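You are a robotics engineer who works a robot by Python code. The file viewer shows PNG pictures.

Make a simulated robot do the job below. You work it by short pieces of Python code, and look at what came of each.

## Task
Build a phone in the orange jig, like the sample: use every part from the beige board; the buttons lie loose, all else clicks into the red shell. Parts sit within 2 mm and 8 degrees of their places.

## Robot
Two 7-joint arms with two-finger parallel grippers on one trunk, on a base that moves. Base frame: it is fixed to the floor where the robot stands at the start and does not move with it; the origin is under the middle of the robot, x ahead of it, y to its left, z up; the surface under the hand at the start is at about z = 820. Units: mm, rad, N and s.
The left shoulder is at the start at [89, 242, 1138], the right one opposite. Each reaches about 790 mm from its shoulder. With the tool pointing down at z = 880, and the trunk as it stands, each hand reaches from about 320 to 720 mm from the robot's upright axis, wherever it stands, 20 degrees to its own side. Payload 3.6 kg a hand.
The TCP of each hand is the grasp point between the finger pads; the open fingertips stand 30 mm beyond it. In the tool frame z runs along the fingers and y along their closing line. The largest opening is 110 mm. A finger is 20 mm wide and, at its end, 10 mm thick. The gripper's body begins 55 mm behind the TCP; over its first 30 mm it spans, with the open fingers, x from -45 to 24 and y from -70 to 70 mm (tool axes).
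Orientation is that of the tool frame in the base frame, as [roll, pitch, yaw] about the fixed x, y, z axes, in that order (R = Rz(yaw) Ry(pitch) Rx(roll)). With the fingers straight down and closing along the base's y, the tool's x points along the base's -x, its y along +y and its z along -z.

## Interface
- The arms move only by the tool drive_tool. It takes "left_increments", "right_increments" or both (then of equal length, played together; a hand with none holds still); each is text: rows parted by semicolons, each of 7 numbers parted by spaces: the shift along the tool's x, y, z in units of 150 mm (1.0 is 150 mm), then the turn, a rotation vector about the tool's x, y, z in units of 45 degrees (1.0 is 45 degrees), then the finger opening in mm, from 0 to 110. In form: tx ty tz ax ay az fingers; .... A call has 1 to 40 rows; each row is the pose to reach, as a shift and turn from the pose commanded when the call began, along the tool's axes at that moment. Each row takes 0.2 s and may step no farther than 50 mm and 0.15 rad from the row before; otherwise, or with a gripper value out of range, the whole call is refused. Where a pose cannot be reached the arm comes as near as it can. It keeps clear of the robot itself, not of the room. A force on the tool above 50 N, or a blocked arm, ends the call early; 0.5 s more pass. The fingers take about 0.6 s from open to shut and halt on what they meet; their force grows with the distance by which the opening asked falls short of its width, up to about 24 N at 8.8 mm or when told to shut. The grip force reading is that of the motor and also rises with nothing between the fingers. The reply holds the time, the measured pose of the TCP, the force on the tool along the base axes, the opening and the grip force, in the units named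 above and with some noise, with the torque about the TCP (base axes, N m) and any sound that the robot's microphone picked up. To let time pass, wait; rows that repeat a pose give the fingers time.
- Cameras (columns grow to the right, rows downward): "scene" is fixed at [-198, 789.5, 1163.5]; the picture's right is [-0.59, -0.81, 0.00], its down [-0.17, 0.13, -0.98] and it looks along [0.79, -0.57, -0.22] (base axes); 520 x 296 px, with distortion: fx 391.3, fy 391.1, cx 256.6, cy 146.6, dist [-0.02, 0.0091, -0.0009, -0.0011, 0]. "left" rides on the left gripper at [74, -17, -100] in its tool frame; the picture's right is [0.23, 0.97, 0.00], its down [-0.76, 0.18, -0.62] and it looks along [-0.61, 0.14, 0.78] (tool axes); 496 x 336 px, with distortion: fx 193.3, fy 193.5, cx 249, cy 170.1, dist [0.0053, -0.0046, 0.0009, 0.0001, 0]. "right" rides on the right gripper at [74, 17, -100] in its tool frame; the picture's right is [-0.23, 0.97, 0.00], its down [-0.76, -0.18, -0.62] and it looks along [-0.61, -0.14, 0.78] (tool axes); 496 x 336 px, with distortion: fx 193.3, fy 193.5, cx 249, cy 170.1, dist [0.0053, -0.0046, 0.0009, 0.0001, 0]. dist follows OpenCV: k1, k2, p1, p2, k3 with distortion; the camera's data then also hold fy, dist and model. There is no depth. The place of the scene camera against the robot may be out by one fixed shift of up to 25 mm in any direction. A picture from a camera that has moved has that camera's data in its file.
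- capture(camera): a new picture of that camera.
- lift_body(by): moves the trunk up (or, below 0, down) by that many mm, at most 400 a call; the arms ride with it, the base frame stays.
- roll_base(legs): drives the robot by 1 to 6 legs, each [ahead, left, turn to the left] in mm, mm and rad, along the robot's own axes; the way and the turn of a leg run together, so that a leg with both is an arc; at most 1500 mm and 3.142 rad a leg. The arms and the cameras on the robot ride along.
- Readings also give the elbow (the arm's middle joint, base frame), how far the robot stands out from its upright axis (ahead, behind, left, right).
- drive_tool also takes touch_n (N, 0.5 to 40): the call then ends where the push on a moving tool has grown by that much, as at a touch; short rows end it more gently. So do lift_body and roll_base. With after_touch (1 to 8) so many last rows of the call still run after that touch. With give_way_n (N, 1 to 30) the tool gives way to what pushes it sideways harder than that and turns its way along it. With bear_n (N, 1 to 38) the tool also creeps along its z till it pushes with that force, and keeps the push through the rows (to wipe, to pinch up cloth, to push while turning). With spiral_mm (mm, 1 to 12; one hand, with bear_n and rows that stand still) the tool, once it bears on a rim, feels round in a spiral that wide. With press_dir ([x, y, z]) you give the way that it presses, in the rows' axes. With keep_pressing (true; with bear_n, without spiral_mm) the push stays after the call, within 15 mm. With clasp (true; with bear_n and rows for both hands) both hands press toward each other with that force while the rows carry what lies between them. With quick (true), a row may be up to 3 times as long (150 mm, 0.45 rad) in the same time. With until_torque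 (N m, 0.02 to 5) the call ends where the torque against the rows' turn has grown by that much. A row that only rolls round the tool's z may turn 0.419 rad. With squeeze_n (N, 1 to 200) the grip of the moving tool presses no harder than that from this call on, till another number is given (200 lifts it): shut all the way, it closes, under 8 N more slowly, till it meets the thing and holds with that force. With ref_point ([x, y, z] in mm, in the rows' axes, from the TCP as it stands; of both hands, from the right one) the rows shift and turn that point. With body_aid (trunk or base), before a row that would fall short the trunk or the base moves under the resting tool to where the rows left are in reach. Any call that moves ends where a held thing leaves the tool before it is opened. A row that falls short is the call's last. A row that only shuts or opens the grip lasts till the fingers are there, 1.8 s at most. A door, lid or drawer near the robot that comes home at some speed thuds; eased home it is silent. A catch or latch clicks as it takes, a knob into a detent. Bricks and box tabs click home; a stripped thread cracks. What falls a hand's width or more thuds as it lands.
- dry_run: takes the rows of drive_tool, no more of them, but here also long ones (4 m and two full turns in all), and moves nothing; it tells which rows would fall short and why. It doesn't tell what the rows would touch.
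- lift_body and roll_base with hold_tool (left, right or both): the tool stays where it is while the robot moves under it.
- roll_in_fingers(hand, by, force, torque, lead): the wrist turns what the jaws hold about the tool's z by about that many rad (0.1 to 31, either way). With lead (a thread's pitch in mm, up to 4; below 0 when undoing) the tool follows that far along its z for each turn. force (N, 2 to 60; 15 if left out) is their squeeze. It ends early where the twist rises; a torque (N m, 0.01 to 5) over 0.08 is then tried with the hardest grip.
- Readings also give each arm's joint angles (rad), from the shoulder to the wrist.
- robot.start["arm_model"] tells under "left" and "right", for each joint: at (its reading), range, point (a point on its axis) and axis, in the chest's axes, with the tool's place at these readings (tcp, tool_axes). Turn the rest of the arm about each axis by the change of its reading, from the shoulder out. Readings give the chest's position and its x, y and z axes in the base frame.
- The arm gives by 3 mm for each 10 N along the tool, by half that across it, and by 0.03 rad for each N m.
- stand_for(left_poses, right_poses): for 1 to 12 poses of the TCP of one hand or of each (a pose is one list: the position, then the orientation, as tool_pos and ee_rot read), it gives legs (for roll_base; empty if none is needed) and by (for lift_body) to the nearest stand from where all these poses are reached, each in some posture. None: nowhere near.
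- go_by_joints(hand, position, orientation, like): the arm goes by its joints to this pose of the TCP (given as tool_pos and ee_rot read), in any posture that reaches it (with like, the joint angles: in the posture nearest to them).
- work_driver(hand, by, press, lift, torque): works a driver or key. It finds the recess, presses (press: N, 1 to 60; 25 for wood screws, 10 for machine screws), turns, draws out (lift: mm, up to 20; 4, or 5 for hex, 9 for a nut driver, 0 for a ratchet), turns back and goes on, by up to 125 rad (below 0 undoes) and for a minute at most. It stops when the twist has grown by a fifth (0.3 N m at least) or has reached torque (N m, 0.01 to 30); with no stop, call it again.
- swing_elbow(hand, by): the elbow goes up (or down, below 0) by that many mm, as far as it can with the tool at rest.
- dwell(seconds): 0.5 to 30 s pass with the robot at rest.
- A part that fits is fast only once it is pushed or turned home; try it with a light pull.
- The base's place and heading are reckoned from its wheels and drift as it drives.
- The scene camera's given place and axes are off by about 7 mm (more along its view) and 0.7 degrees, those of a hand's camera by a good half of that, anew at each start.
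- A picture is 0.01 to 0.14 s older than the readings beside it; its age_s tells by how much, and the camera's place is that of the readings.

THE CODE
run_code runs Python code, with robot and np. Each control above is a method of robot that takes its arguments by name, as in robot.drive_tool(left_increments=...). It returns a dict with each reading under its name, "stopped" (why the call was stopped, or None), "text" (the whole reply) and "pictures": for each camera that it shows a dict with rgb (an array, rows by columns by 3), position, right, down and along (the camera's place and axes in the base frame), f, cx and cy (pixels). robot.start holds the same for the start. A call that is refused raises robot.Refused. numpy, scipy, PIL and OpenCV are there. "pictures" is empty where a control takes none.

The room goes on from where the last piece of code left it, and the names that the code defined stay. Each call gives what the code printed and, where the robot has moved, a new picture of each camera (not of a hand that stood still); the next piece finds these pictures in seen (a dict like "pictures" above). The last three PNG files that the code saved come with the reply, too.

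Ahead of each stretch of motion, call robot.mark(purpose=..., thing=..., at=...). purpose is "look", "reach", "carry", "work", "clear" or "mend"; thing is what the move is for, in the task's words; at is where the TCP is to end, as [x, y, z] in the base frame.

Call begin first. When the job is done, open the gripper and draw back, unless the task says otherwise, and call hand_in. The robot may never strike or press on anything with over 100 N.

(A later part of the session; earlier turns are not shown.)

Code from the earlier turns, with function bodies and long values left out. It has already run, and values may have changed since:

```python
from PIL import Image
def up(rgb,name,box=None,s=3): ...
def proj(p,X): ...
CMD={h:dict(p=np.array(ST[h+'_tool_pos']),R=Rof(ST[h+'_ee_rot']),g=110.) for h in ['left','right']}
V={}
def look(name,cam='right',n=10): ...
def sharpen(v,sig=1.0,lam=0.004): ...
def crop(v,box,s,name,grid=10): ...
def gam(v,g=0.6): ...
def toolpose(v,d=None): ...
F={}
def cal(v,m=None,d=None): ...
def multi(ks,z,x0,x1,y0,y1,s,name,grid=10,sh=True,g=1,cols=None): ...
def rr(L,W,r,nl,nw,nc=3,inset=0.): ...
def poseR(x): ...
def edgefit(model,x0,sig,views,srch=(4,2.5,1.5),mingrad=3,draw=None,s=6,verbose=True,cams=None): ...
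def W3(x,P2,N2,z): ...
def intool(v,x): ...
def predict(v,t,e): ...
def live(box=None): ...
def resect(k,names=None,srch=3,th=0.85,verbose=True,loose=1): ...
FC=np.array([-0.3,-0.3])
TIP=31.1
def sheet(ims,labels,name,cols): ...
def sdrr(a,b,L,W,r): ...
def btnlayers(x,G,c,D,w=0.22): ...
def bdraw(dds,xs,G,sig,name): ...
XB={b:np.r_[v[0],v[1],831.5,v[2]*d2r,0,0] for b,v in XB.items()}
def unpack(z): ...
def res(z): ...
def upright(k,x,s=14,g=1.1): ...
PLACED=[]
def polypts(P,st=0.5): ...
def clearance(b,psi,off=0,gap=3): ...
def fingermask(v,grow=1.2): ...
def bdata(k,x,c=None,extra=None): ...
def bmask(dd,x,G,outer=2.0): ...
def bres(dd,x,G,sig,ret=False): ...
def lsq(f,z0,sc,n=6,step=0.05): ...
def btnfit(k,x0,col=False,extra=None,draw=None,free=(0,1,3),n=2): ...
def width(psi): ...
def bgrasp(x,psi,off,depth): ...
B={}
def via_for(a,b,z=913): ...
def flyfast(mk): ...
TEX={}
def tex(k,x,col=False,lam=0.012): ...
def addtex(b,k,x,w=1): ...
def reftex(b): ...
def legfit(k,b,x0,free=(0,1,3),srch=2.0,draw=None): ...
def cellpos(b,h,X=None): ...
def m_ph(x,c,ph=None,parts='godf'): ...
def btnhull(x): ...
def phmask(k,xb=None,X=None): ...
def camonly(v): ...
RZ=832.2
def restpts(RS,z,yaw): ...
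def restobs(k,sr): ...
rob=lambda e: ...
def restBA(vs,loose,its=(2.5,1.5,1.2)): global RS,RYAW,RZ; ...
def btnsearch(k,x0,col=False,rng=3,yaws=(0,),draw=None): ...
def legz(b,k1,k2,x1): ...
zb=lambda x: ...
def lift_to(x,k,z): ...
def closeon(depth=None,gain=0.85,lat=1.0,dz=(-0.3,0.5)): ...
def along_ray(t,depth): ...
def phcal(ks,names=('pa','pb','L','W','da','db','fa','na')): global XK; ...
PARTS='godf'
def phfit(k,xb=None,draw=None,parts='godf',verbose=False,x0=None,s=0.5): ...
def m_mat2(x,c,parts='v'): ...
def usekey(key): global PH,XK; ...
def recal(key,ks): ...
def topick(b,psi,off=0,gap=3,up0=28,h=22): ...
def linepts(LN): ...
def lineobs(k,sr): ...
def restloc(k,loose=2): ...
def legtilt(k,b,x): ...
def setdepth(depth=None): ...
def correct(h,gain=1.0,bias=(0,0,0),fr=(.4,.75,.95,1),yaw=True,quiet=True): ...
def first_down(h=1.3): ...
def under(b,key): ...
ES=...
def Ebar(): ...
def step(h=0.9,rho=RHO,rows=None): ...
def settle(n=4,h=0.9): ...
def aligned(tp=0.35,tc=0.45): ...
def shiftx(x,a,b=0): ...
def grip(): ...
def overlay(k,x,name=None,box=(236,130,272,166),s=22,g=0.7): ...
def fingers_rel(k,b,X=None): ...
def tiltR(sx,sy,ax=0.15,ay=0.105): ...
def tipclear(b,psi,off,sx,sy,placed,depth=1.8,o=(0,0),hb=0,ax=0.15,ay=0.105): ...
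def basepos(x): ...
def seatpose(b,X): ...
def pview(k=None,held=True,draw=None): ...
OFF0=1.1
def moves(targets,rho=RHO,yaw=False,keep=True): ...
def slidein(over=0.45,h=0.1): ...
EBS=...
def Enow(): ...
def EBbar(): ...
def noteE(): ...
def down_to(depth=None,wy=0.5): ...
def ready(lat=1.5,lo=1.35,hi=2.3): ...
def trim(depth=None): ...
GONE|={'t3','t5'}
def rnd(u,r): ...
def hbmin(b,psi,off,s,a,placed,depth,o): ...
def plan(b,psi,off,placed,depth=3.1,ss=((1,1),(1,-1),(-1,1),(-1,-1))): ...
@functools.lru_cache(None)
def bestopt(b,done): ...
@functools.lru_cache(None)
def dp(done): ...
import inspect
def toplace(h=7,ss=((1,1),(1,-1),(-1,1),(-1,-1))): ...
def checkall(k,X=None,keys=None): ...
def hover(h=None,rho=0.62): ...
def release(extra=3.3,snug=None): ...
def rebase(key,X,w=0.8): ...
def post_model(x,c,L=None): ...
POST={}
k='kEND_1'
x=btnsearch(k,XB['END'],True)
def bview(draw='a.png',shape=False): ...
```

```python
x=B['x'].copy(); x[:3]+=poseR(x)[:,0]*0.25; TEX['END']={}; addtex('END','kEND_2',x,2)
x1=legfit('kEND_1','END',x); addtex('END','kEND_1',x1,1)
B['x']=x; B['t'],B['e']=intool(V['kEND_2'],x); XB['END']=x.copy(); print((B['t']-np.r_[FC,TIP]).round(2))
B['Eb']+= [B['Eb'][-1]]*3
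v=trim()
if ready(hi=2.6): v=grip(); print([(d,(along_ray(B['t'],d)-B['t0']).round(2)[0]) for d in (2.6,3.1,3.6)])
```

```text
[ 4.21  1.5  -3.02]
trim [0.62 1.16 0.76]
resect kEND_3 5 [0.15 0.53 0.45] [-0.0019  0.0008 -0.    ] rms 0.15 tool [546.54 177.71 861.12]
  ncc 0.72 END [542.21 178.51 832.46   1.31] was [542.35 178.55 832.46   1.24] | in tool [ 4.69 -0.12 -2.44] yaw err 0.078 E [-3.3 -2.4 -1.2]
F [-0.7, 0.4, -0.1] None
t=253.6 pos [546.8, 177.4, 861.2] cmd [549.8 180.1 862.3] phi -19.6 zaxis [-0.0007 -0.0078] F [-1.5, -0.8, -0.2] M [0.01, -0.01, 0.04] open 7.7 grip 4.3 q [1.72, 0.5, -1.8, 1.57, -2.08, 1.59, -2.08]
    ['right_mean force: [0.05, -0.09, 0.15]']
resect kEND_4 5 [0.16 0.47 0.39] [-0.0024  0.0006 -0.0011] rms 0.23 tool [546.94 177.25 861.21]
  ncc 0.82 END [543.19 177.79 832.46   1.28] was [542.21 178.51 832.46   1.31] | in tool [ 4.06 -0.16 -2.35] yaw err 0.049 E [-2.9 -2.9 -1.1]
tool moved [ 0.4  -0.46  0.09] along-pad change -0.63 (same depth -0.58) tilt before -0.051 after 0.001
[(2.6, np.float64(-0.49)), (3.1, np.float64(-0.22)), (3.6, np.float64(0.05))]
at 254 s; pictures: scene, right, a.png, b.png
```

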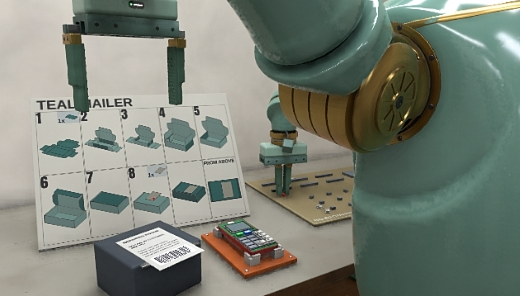

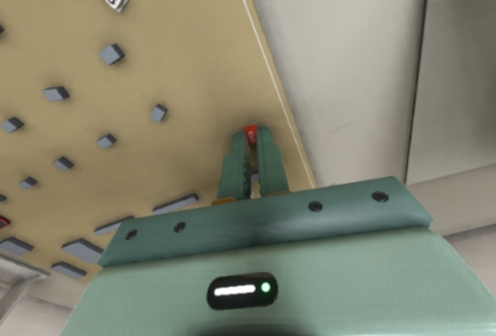

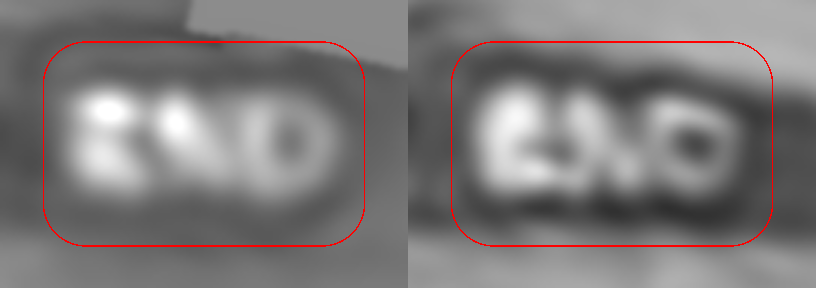

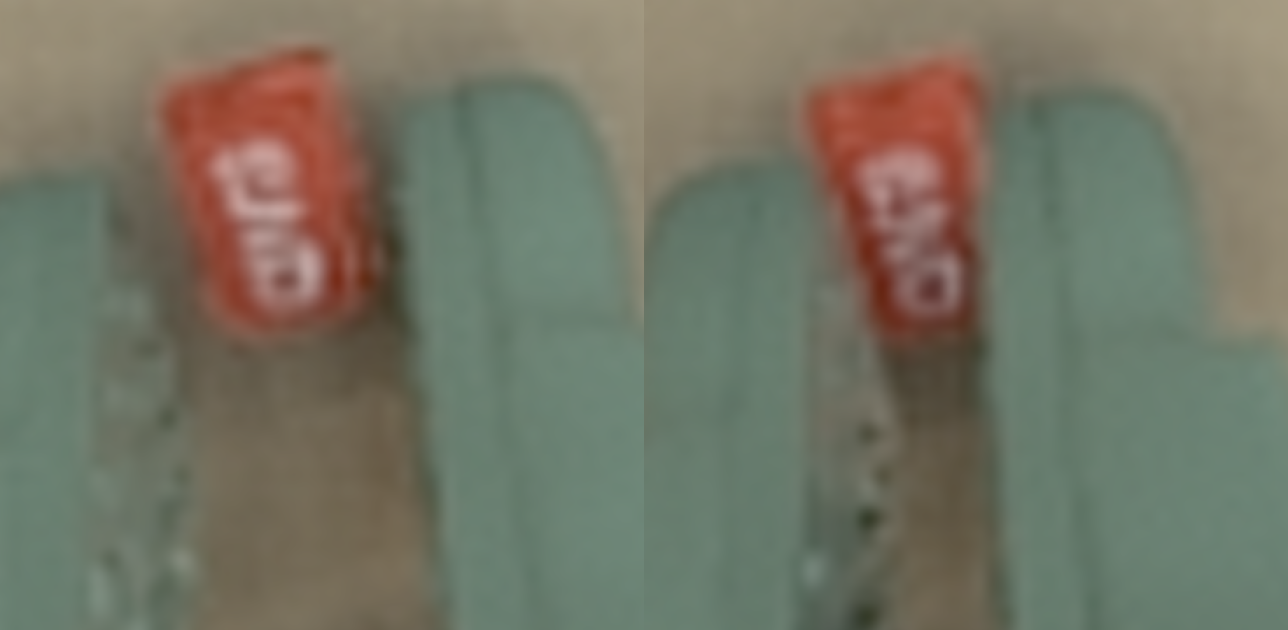

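```python
setdepth(3.4); B['e'][0]=-B['psi']
addtex('END','kEND_4',predict(V['kEND_4'],B['t'],np.array([-B['psi'],0,0])),3)
v=toplace(h=9)
up(gam(sharpen(v,0.8,0.008),0.8)['rgb'],'b.png',s=4,box=(130,40,380,240))
```

```text
depth 3.40 in tool [ 4.63 -0.05 -3.4 ]
corner depth 1.56 hb 0.34 s (1, 1) slopes (0.19, 0.13)
t=256.6 pos [362.7, 394.8, 897.5] cmd [366.8 394.8 900. ] phi -93.2 zaxis [-0.1897 -0.1229] F [-0.4, 0.2, 0.0] M [0.01, -0.03, -0.04] open 7.6 grip 5.0 q [1.61, -0.14, -1.6, 1.45, -2.17, 2.0, -0.46]
qEND_5 base offset [-3.07 -0.05  8.21] yaw -0.013 tilt 0.15 | ncc 0.68 slip [ 0.29 -0.05] | mat [0.11 0.19 0.13 0.  ] E [-2.82  0.18 -2.65 -0.01] F [-0.4, 0.2, 0.0]
at 257 s; pictures: scene, right, a.png, s.png, b.png
```

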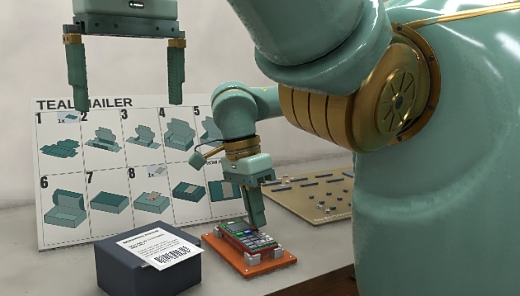

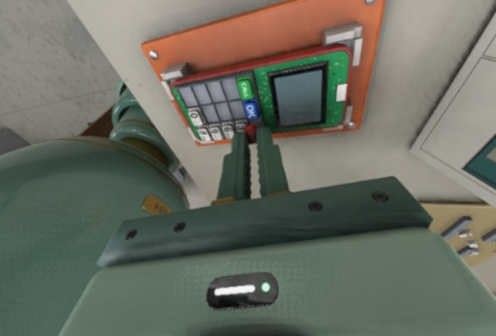

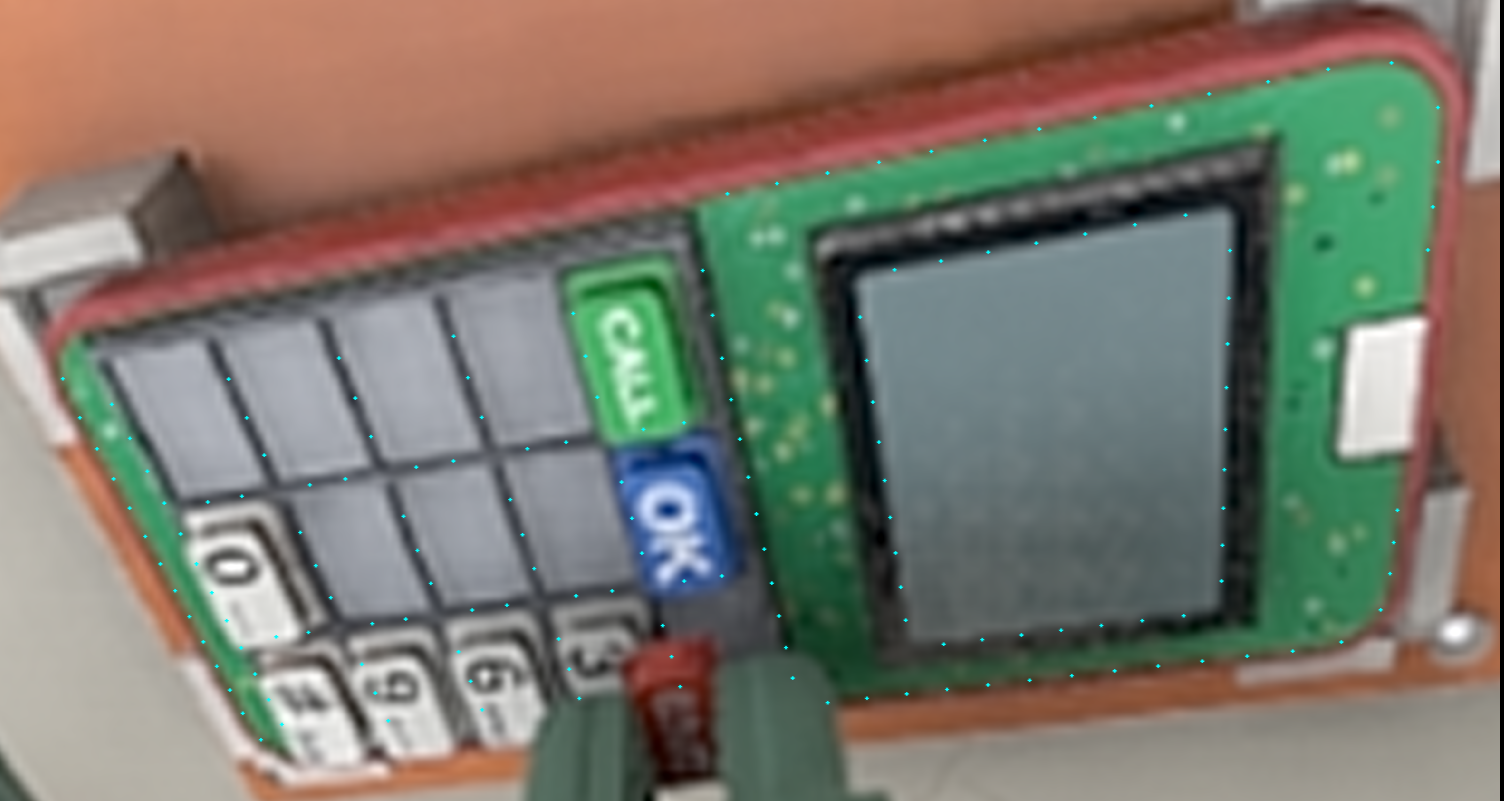

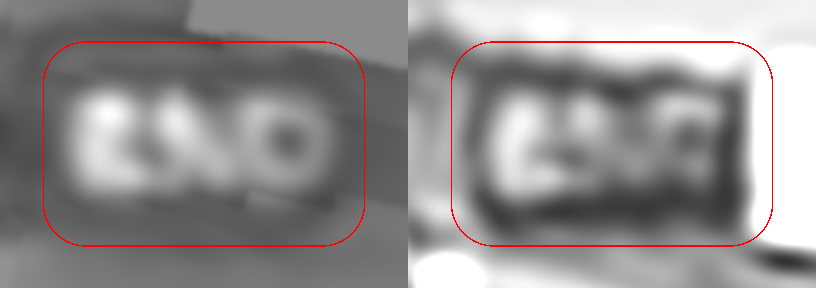

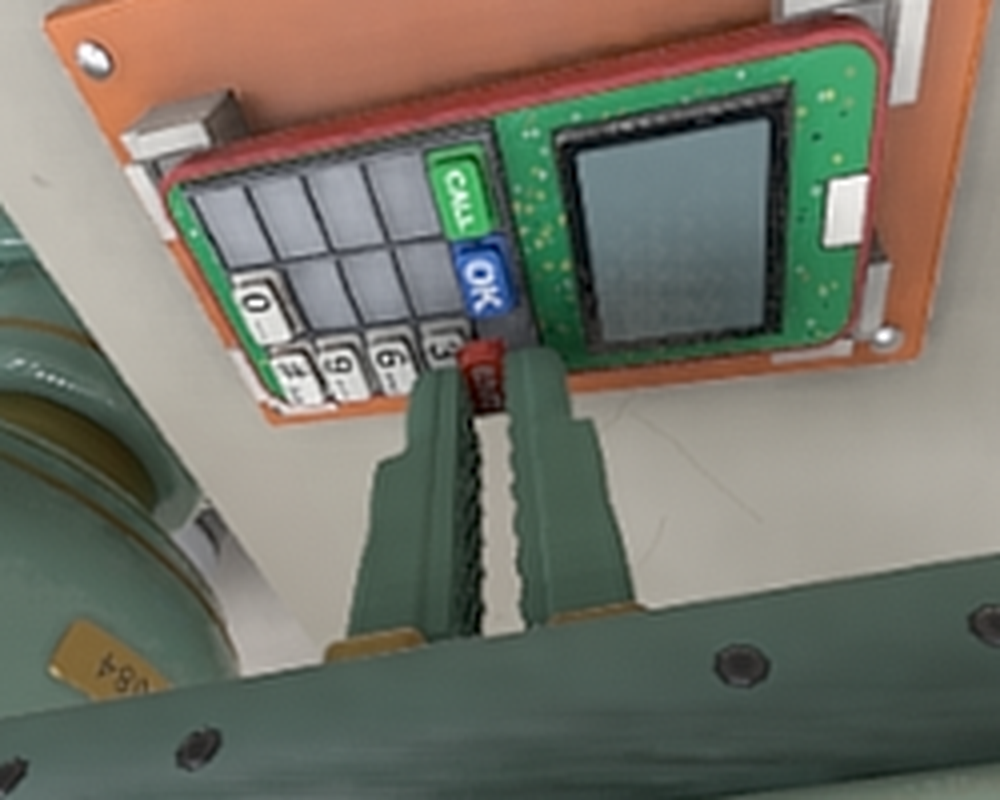

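```python
src=inspect.getsource(pview).replace("if abs(slip[0])>0.2:","if abs(slip[0])>B.get('sth',0.2):"); exec(src); PVIEW_SRC=src
B['sth']=0.6; pview(k=B['k'])
ims=[crop(gam(sharpen(V[kk],0.75,0.004),0.6),(232,115,278,160),14,None,grid=0) for kk in('kEND_4','qEND_5')]; Image.fromarray(np.hstack(ims)).save('b.png')
v=hover(rho=0.55)
```

```text
qEND_5 base offset [-3.07 -0.34  8.25] yaw -0.013 tilt 0.15 | ncc 0.68 slip [ 0.29 -0.05] | mat [0.11 0.19 0.13 0.  ] E [-2.82  0.18 -2.65 -0.01] F [-0.4, 0.2, 0.0]
  move [ 1.   -0.24 -5.87] turn 0.013
qEND_6 base offset [-1.51 -1.47  2.1 ] yaw -0.002 tilt 0.14 | ncc 0.72 slip [ 0.29 -0.05] | mat [-0.3   0.18 -0.27  0.  ] E [-2.4  -0.78 -2.91 -0.02] F [0.6, 0.7, -0.2]
at 257 s; pictures: scene, right, b.png, s.png
```

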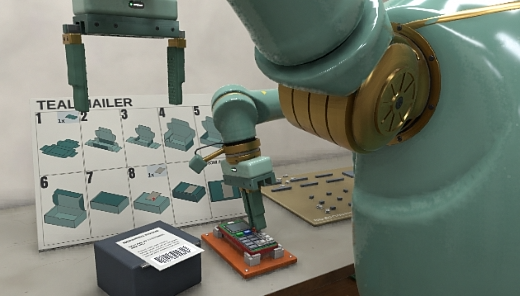

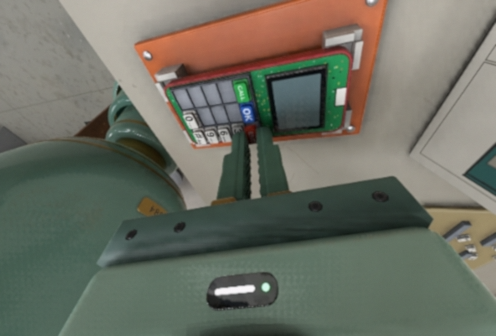

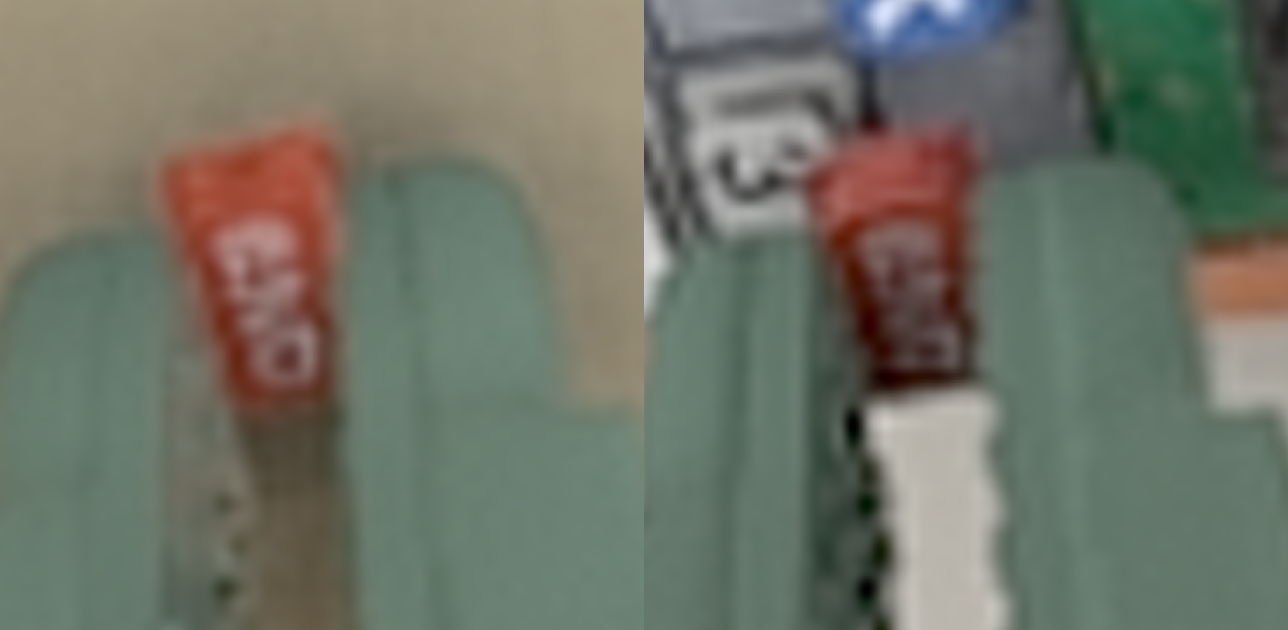

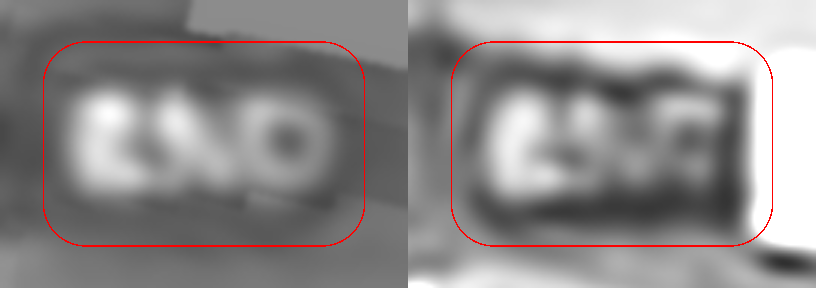

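```python
B['Es']+= [B['E'][:3]]*3
v=slidein(0.45,B['hb']+0.15)
```

```text
move [ 1.7   1.86 -2.05] turn 0.000
qEND_7 base offset [-0.24 -0.24  0.33] yaw -0.002 tilt 0.09 | ncc 0.86 slip [ 0.14 -0.06] | mat [ 0.02  0.37 -0.17  0.  ] E [-2.66 -1.5  -2.67 -0.01] F [-0.4, 0.1, 0.4]
at 258 s; pictures: scene, s.png
```

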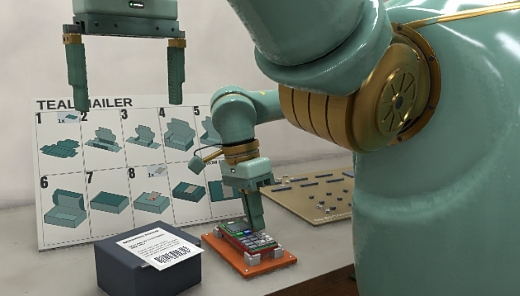

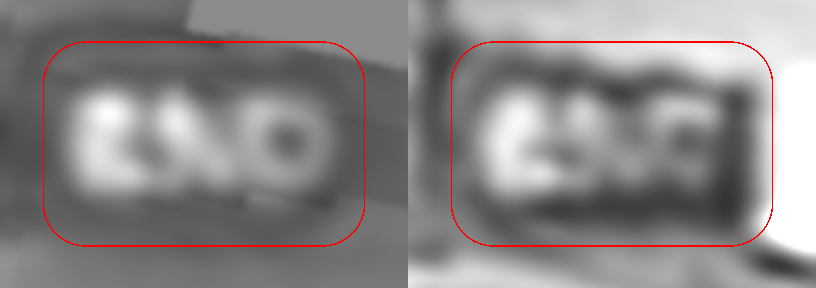

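```python
v=release(snug=0.45)
```

```text
snug [0.36 0.41 0.  ]
t=259.4 pos [365.4, 396.0, 888.6] cmd [369.9 396.8 892.1] phi -92.6 zaxis [-0.1893 -0.1249] F [-0.6, -0.5, 0.1] M [0.0, 0.02, 0.01] open 11.6 grip 0.0 q [1.61, -0.15, -1.62, 1.43, -2.17, 1.99, -0.48]
    ['right_mean force: [-0.89, -0.61, 0.9]']
qEND_8 base offset [-0.57 -0.01 -2.2 ] yaw -0.033 tilt 0.02 | ncc 0.72  | mat [-0.53  0.7  -0.65  0.  ] E [-1.92 -1.19 -2.73 -0.02] F [-0.6, -0.5, 0.1]
at 259 s; pictures: scene, right, s.png, b.png
```

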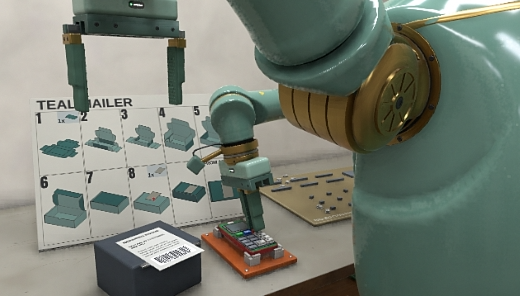

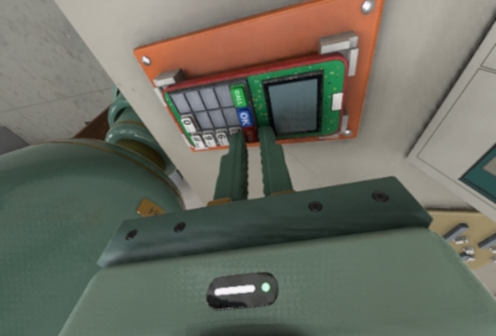

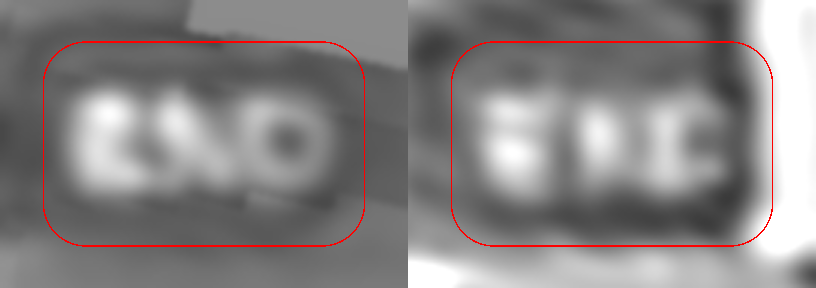

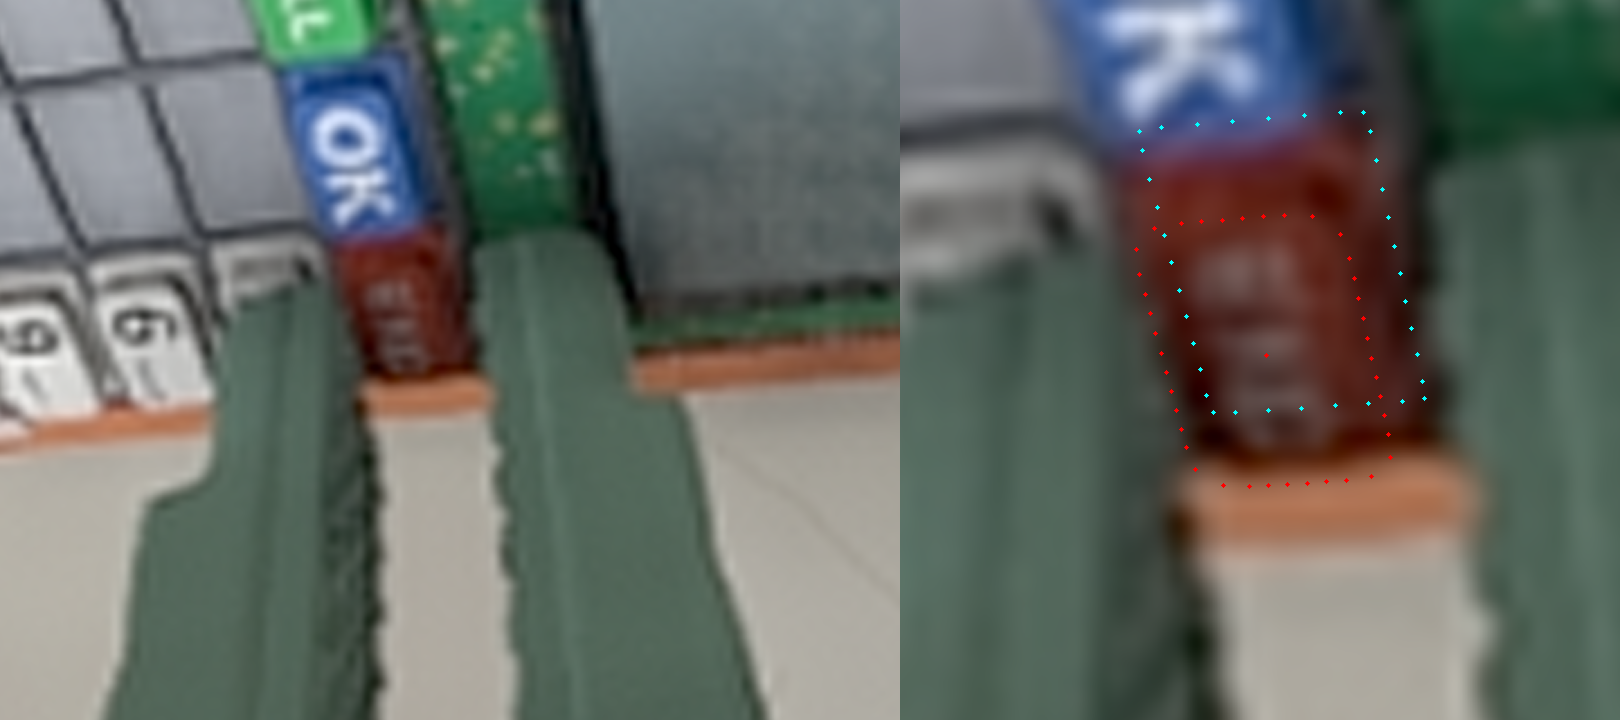

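```python
PLACED.append('END'); o=checkall('qEND_8'); print(V['qEND_8']['d'].round(3)); o=checkall('qEND_5',X=phfit('qEND_5',None,None,PARTS,s=0.8),keys=PLACED[:-1])
for b,psi,off in (('2',-np.pi/2,-3),('2',-np.pi/2,0),('2',-np.pi/2,-5),('1',-np.pi/2,-7)):
    print(b,off,plan(b,psi,off,PLACED,3.3),clearance(b,psi,off,2.5).round(1),np.degrees(XB[b][3]+psi).round())
```

```text
# [0.27 0.14] yaw 0.012 ncc 0.88
     0 [-0.09  0.47] yaw -0.049 ncc 0.93
     6 [-0.46  0.21] yaw -0.016 ncc 0.94
  CALL [-0.49 -0.11] yaw 0.029 ncc 0.82
     3 hidden
     9 [-0.28  0.19] yaw -0.003 ncc 0.91
    OK [-0.25  0.43] yaw -0.006 ncc 0.94
   END [-0.57 -0.01] yaw -0.033 ncc 0.72
[ 1.355  0.7   -0.737 -0.    -0.001 -0.001]
     # [0.24 0.3 ] yaw 0.026 ncc 0.85
     0 [-0.24  0.55] yaw -0.058 ncc 0.95
     6 [-0.52  0.22] yaw -0.014 ncc 0.95
  CALL [-0.41 -0.1 ] yaw 0.045 ncc 0.88
     3 [-0.05  0.28] yaw 0.042 ncc 0.82
     9 [-0.41  0.06] yaw 0.017 ncc 0.94
    OK [-0.28  0.39] yaw 0.004 ncc 0.94
2 -3 (np.float64(1.43), np.float64(0.47), (-1, -1), (0.19, 0.13)) 12.2 -106.0
2 0 (np.float64(0.69), np.float64(1.07), (-1, 1), (0.16, 0.13)) 11.4 -106.0
2 -5 (np.float64(1.68), np.float64(0.22), (-1, -1), (0.19, 0.13)) 12.7 -106.0
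1 -7 (1.7, 0.19, (-1, -1), (0.19, 0.13)) 1.6 -148.0
at 259 s; pictures: none, as the robot has not moved
```

```python
print(np.round(EBS,1)); EB=np.mean(EBS[-8:],0); print(EB)
v=topick('2',-np.pi/2,-4.5,gap=3)
```

```text
[[-3.1 -1.6  0.1]
 [-4.1 -0.7  0.8]
 [-4.9 -1.6  2. ]
 [-4.7 -1.   1.2]
 [-4.4 -1.3  0.1]
 [-4.3 -1.8  1.3]
 [-3.8 -1.6  0.7]
 [-4.2 -1.1  0.3]
 [-3.6 -1.4  1.2]
 [-2.8 -1.9  1.3]
 [-3.4 -0.7  0.3]
 [-4.2 -1.8 -0.5]
 [-4.8 -1.8 -0.7]
 [-3.5 -2.6 -1. ]
 [-3.3 -2.4 -1.2]]
[-3.7314903  -1.72590358 -0.02646172]
t=262.5 pos [669.0, 73.6, 883.1] cmd [672.8  71.6 883.9] phi -106.3 zaxis [-0.0013 -0.01  ] F [-1.0, 0.6, 0.7] M [0.0, -0.03, -0.02] open 14.6 grip 0.1 q [1.67, 0.48, -1.63, 0.96, -2.12, 1.74, -1.23]
restloc k2_1 [61, 11] [-0.04 -0.68 -0.03] [ 0.0017 -0.0005  0.0008] sd [0.09 0.13 0.17] tool [668.97  71.89 883.32]
  ncc 0.96 2 [667.35  65.53 832.65  -0.29] was [667.41  65.3  832.65  -0.28] | in tool [-5.86  0.49 19.62] yaw err -0.008 E [-3.8  0.3 -0.6]
at 262 s; pictures: scene, right, a.png, b.png
```

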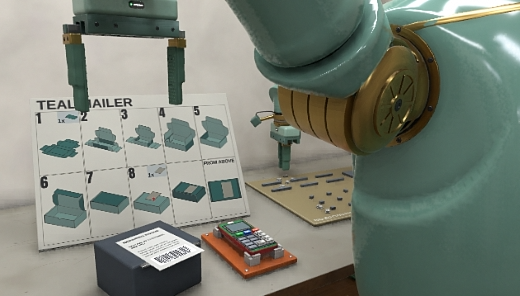

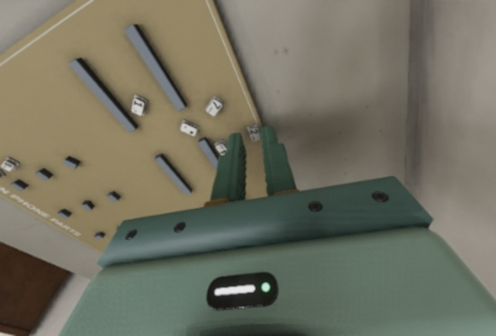

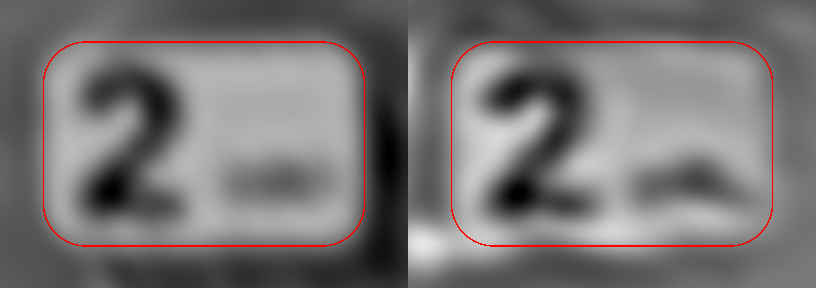

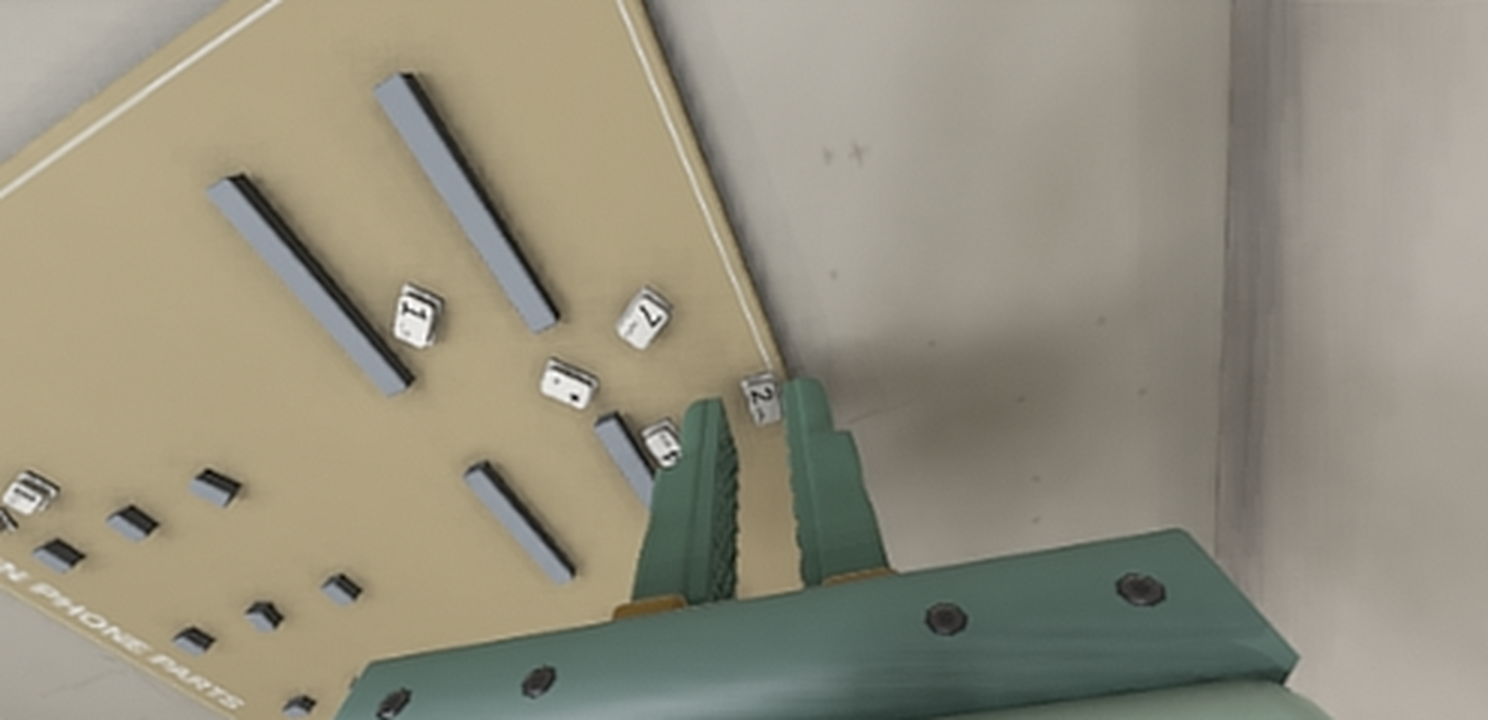

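```python
def pickfin(depth=1.7,hi=2.6,lat=1.5):
    v=down_to(depth)
    if ready(lat=lat,lo=1.2,hi=hi): v=grip(); print([(d,float((along_ray(B['t'],d)-B['t0']).round(2)[0])) for d in (2.6,3.1,3.6)])
    else: print('NOT gripped')
    return v
v=pickfin()
```

```text
restloc k2_2 [61, 9] [-0.54 -0.29  0.26] [ 0.0021 -0.0013 -0.0005] sd [0.07 0.1  0.15] tool [668.16  69.55 861.33]
  ncc 0.94 2 [667.33  65.47 832.65  -0.28] was [667.35  65.53 832.65  -0.29] | in tool [-3.64  0.59 -2.39] yaw err 0.000 E [-4.7 -1.5 -0.7]
F [-0.5, -0.5, 0.5] None
t=264.1 pos [668.5, 68.8, 860.7] cmd [672.9  71.1 862. ] phi -106.5 zaxis [ 0.0023 -0.0049] F [-0.2, -0.7, 0.3] M [-0.01, 0.01, 0.01] open 7.5 grip 4.4 q [1.63, 0.48, -1.62, 0.95, -2.12, 1.69, -1.21]
    ['right_mean force: [0.04, -0.19, 0.45]']
restloc k2_3 [63, 9] [-0.15 -0.23  0.29] [ 0.002  -0.0013 -0.0014] sd [0.07 0.1  0.15] tool [668.36  68.8  861.02]
  ncc 0.92 2 [666.71  64.8  832.65  -0.28] was [667.33  65.47 832.65  -0.28] | in tool [-3.95 -0.25 -2.72] yaw err 0.013 E [-4.5 -2.3 -1. ]
tool moved [ 0.2  -0.75 -0.3 ] along-pad change -0.32 (same depth -0.52) tilt before 0.038 after 0.003
[(2.6, -0.39), (3.1, -0.09), (3.6, 0.21)]
at 264 s; pictures: scene, right, a.png, b.png
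```

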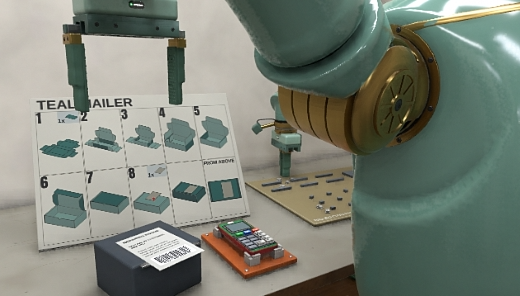

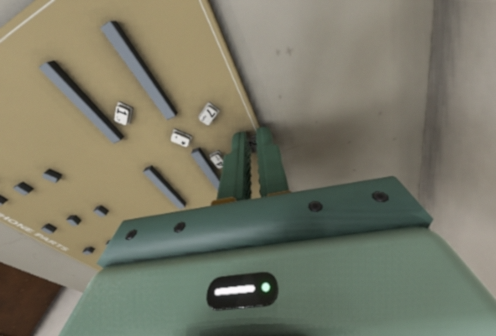

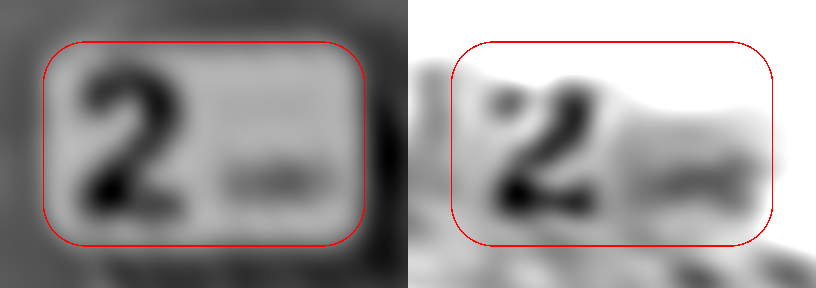

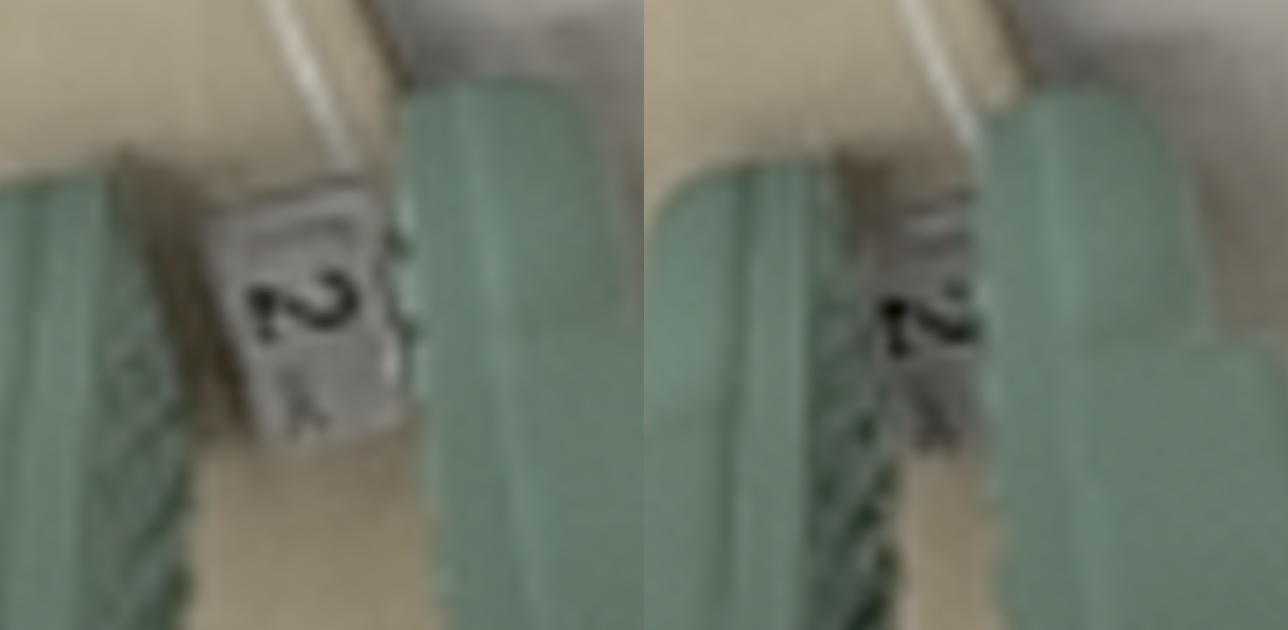

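```python
setdepth(3.3); GONE.add('k2')
v=toplace(h=9)
up(gam(sharpen(v,0.8,0.008),0.8)['rgb'],'b.png',s=4,box=(130,40,380,240))
```

```text
depth 3.30 in tool [-3.6  -0.18 -3.3 ]
corner depth 1.5 hb 0.39 s (-1, -1) slopes (0.19, 0.13)
t=267.4 pos [341.4, 414.5, 897.8] cmd [346.5 415.  900.3] phi -93.4 zaxis [0.1949 0.1034] F [0.2, 0.2, 0.3] M [0.0, -0.01, 0.02] open 7.8 grip 4.4 q [1.63, -0.13, -1.66, 1.8, -2.52, 1.85, -0.04]
q2_4 base offset [-0.43 -0.02  8.66] yaw -0.009 tilt -0.03 | ncc 0.92 slip [-0.03  0.06] | mat [0.27 0.44 0.04 0.  ] E [-2.8  -1.72 -2.43 -0.02] F [0.2, 0.2, 0.3]
at 267 s; pictures: scene, right, a.png, s.png, b.png
```

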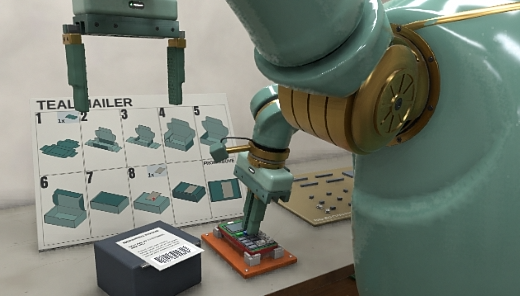

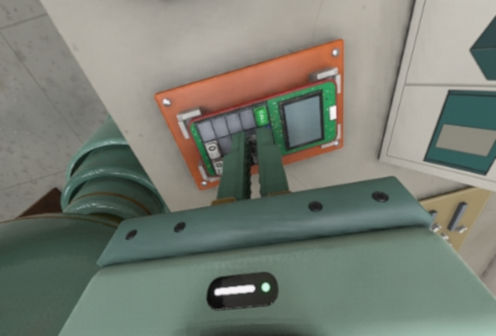

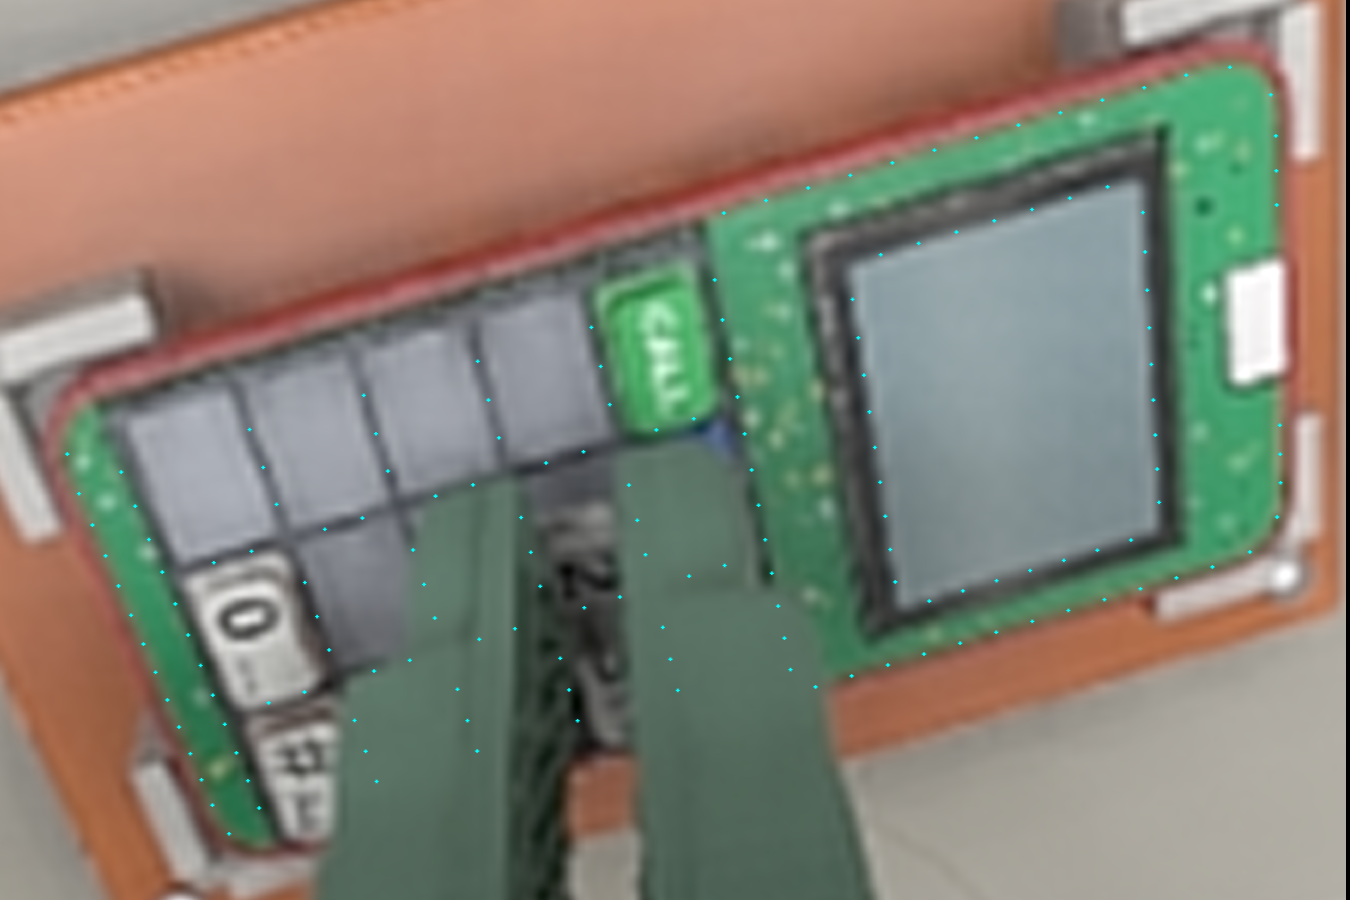

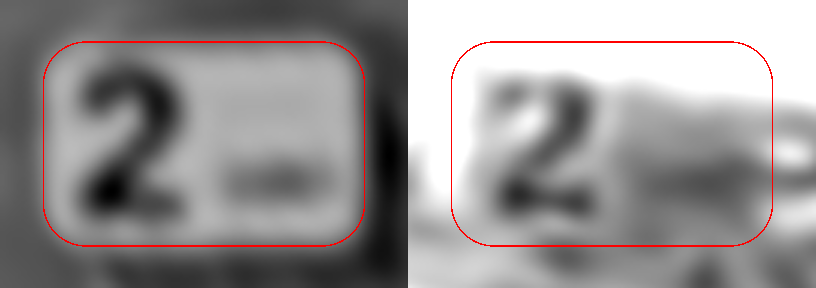

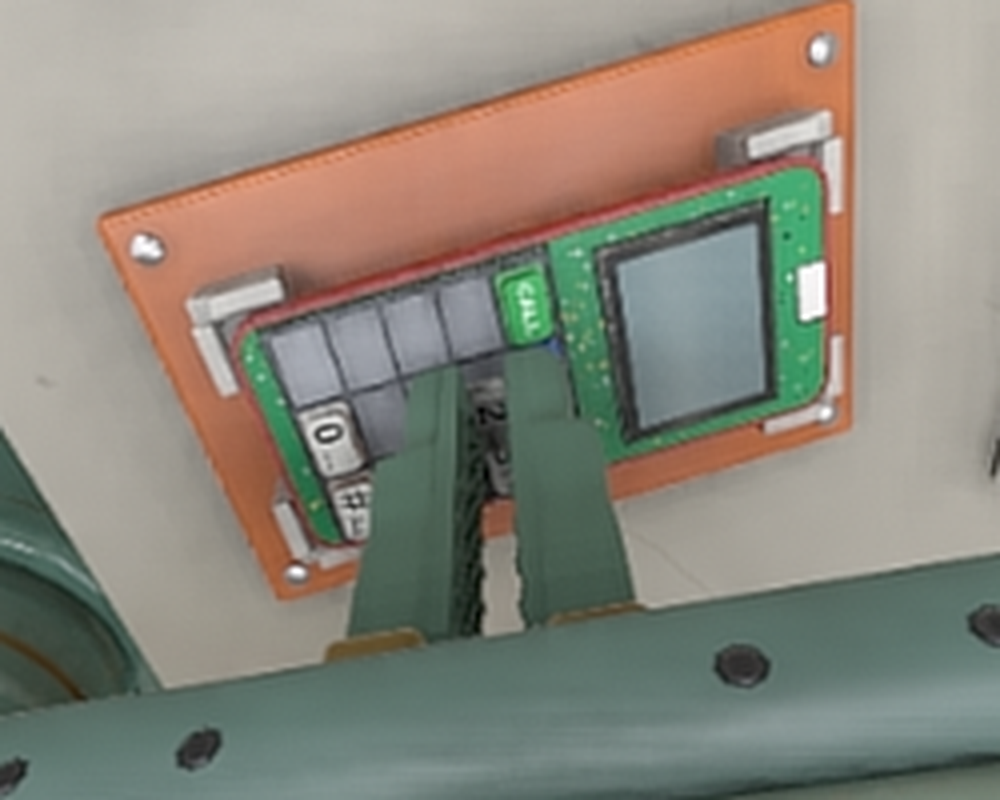

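```python
ES[-1]=[np.array(e) for e in [(-2.4,-0.8,-2.9),(-2.66,-1.5,-2.67),(-1.9,-1.2,-2.7),(-2.8,-1.7,-2.4),(-1.5,0.4,-3.2),(-1.85,-0.6,-2.55),(-2.8,-0.4,-2.15)]]
def enter(over=0.55):
    v=hover(rho=0.55); e=B['o'][:2]+OFF0*B['s']
    if np.abs(e).max()<1.0 and B['o'][2]>1.2 and abs(B['dy'])<0.03:
        B['Es']+= [B['E'][:3]]*2; v=slidein(over,B['hb']+0.15)
    else: print('NOT slid in')
    return v
v=enter()
```

```text
move [ 1.37  0.62 -5.86] turn 0.000
q2_5 base offset [ 0.67 -0.17  3.59] yaw -0.008 tilt -0.04 | ncc 0.93 slip [-0.05  0.08] | mat [0.3  0.5  0.03 0.  ] E [-3.08 -2.6  -1.64 -0.02] F [0.0, 0.4, 0.5]
NOT slid in
at 268 s; pictures: scene, right, s.png
```

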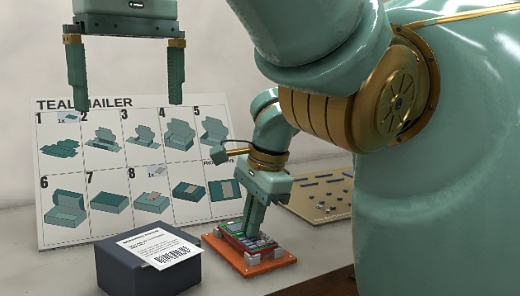

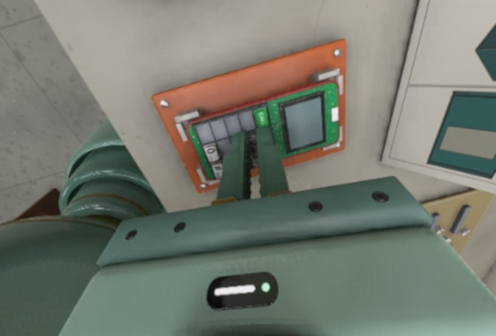

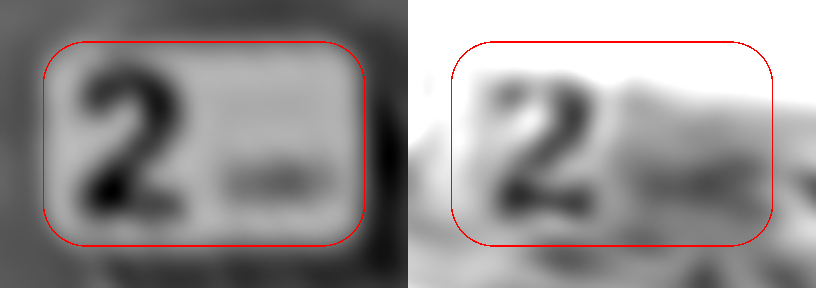

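```python
def slidein(over=0.5,h=0.1):
    a=np.r_[-OFF0*B['s'],h+0.2]; z=np.r_[over*B['s'],h-0.2]; pre=[]
    if ((B['o'][:2]-a[:2])*B['s']).max()>0.45: pre=[np.r_[a[:2],min(B['o'][2],B['hc']+0.9)]]
    return moves(pre+[a,a+(z-a)*.25,a+(z-a)*.7,z],keep=False,yaw=True)
B['Es']+= [B['E'][:3]]*4
v=slidein(0.5,B['hb']+0.15)
```

```text
move [-1.37 -0.63 -3.03] turn 0.000
q2_6 base offset [-0.46  0.36  0.57] yaw -0.008 tilt -0.06 | ncc 0.93 slip [-0.06  0.09] | mat [0.28 0.47 0.03 0.  ] E [-2.8  -1.34 -1.63 -0.01] F [0.3, 0.7, 0.2]
at 270 s; pictures: scene, right, s.png
```

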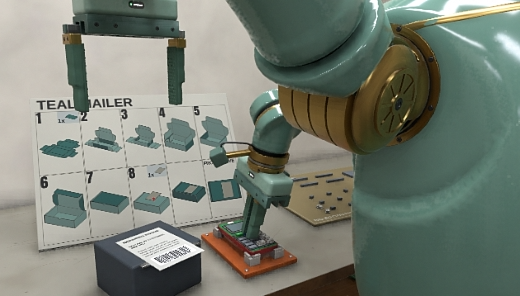

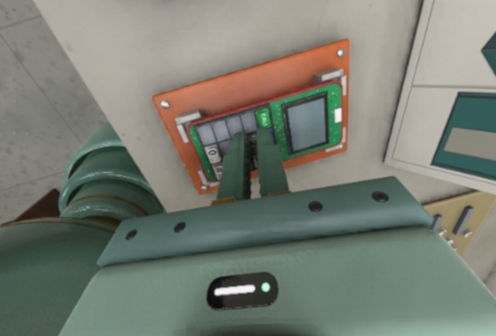

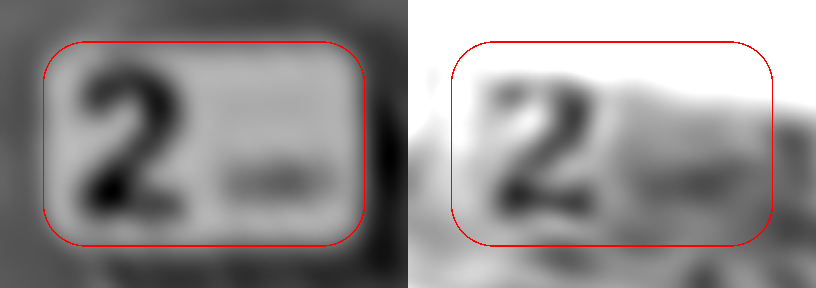

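```python
B['Es']+= [B['E'][:3]]*6
v=release(snug=0.5)
```

```text
snug [-0.11 -0.72 -0.18]
t=270.9 pos [342.0, 413.5, 889.4] cmd [346.4 414.3 891.3] phi -93.3 zaxis [0.1958 0.1056] F [-1.6, -0.5, -0.2] M [-0.01, 0.02, -0.01] open 11.5 grip 0.0 q [1.62, -0.13, -1.67, 1.8, -2.53, 1.84, -0.02]
    ['right_mean force: [0.29, 0.16, 0.47]']
q2_7 base offset [-0.07 -0.05 -2.2 ] yaw -0.035 tilt 0.04 | ncc 0.93  | mat [-0.48  0.4  -0.04  0.  ] E [-2.68 -1.13 -1.65 -0.02] F [-1.6, -0.5, -0.2]
at 271 s; pictures: scene, right, s.png, b.png
```

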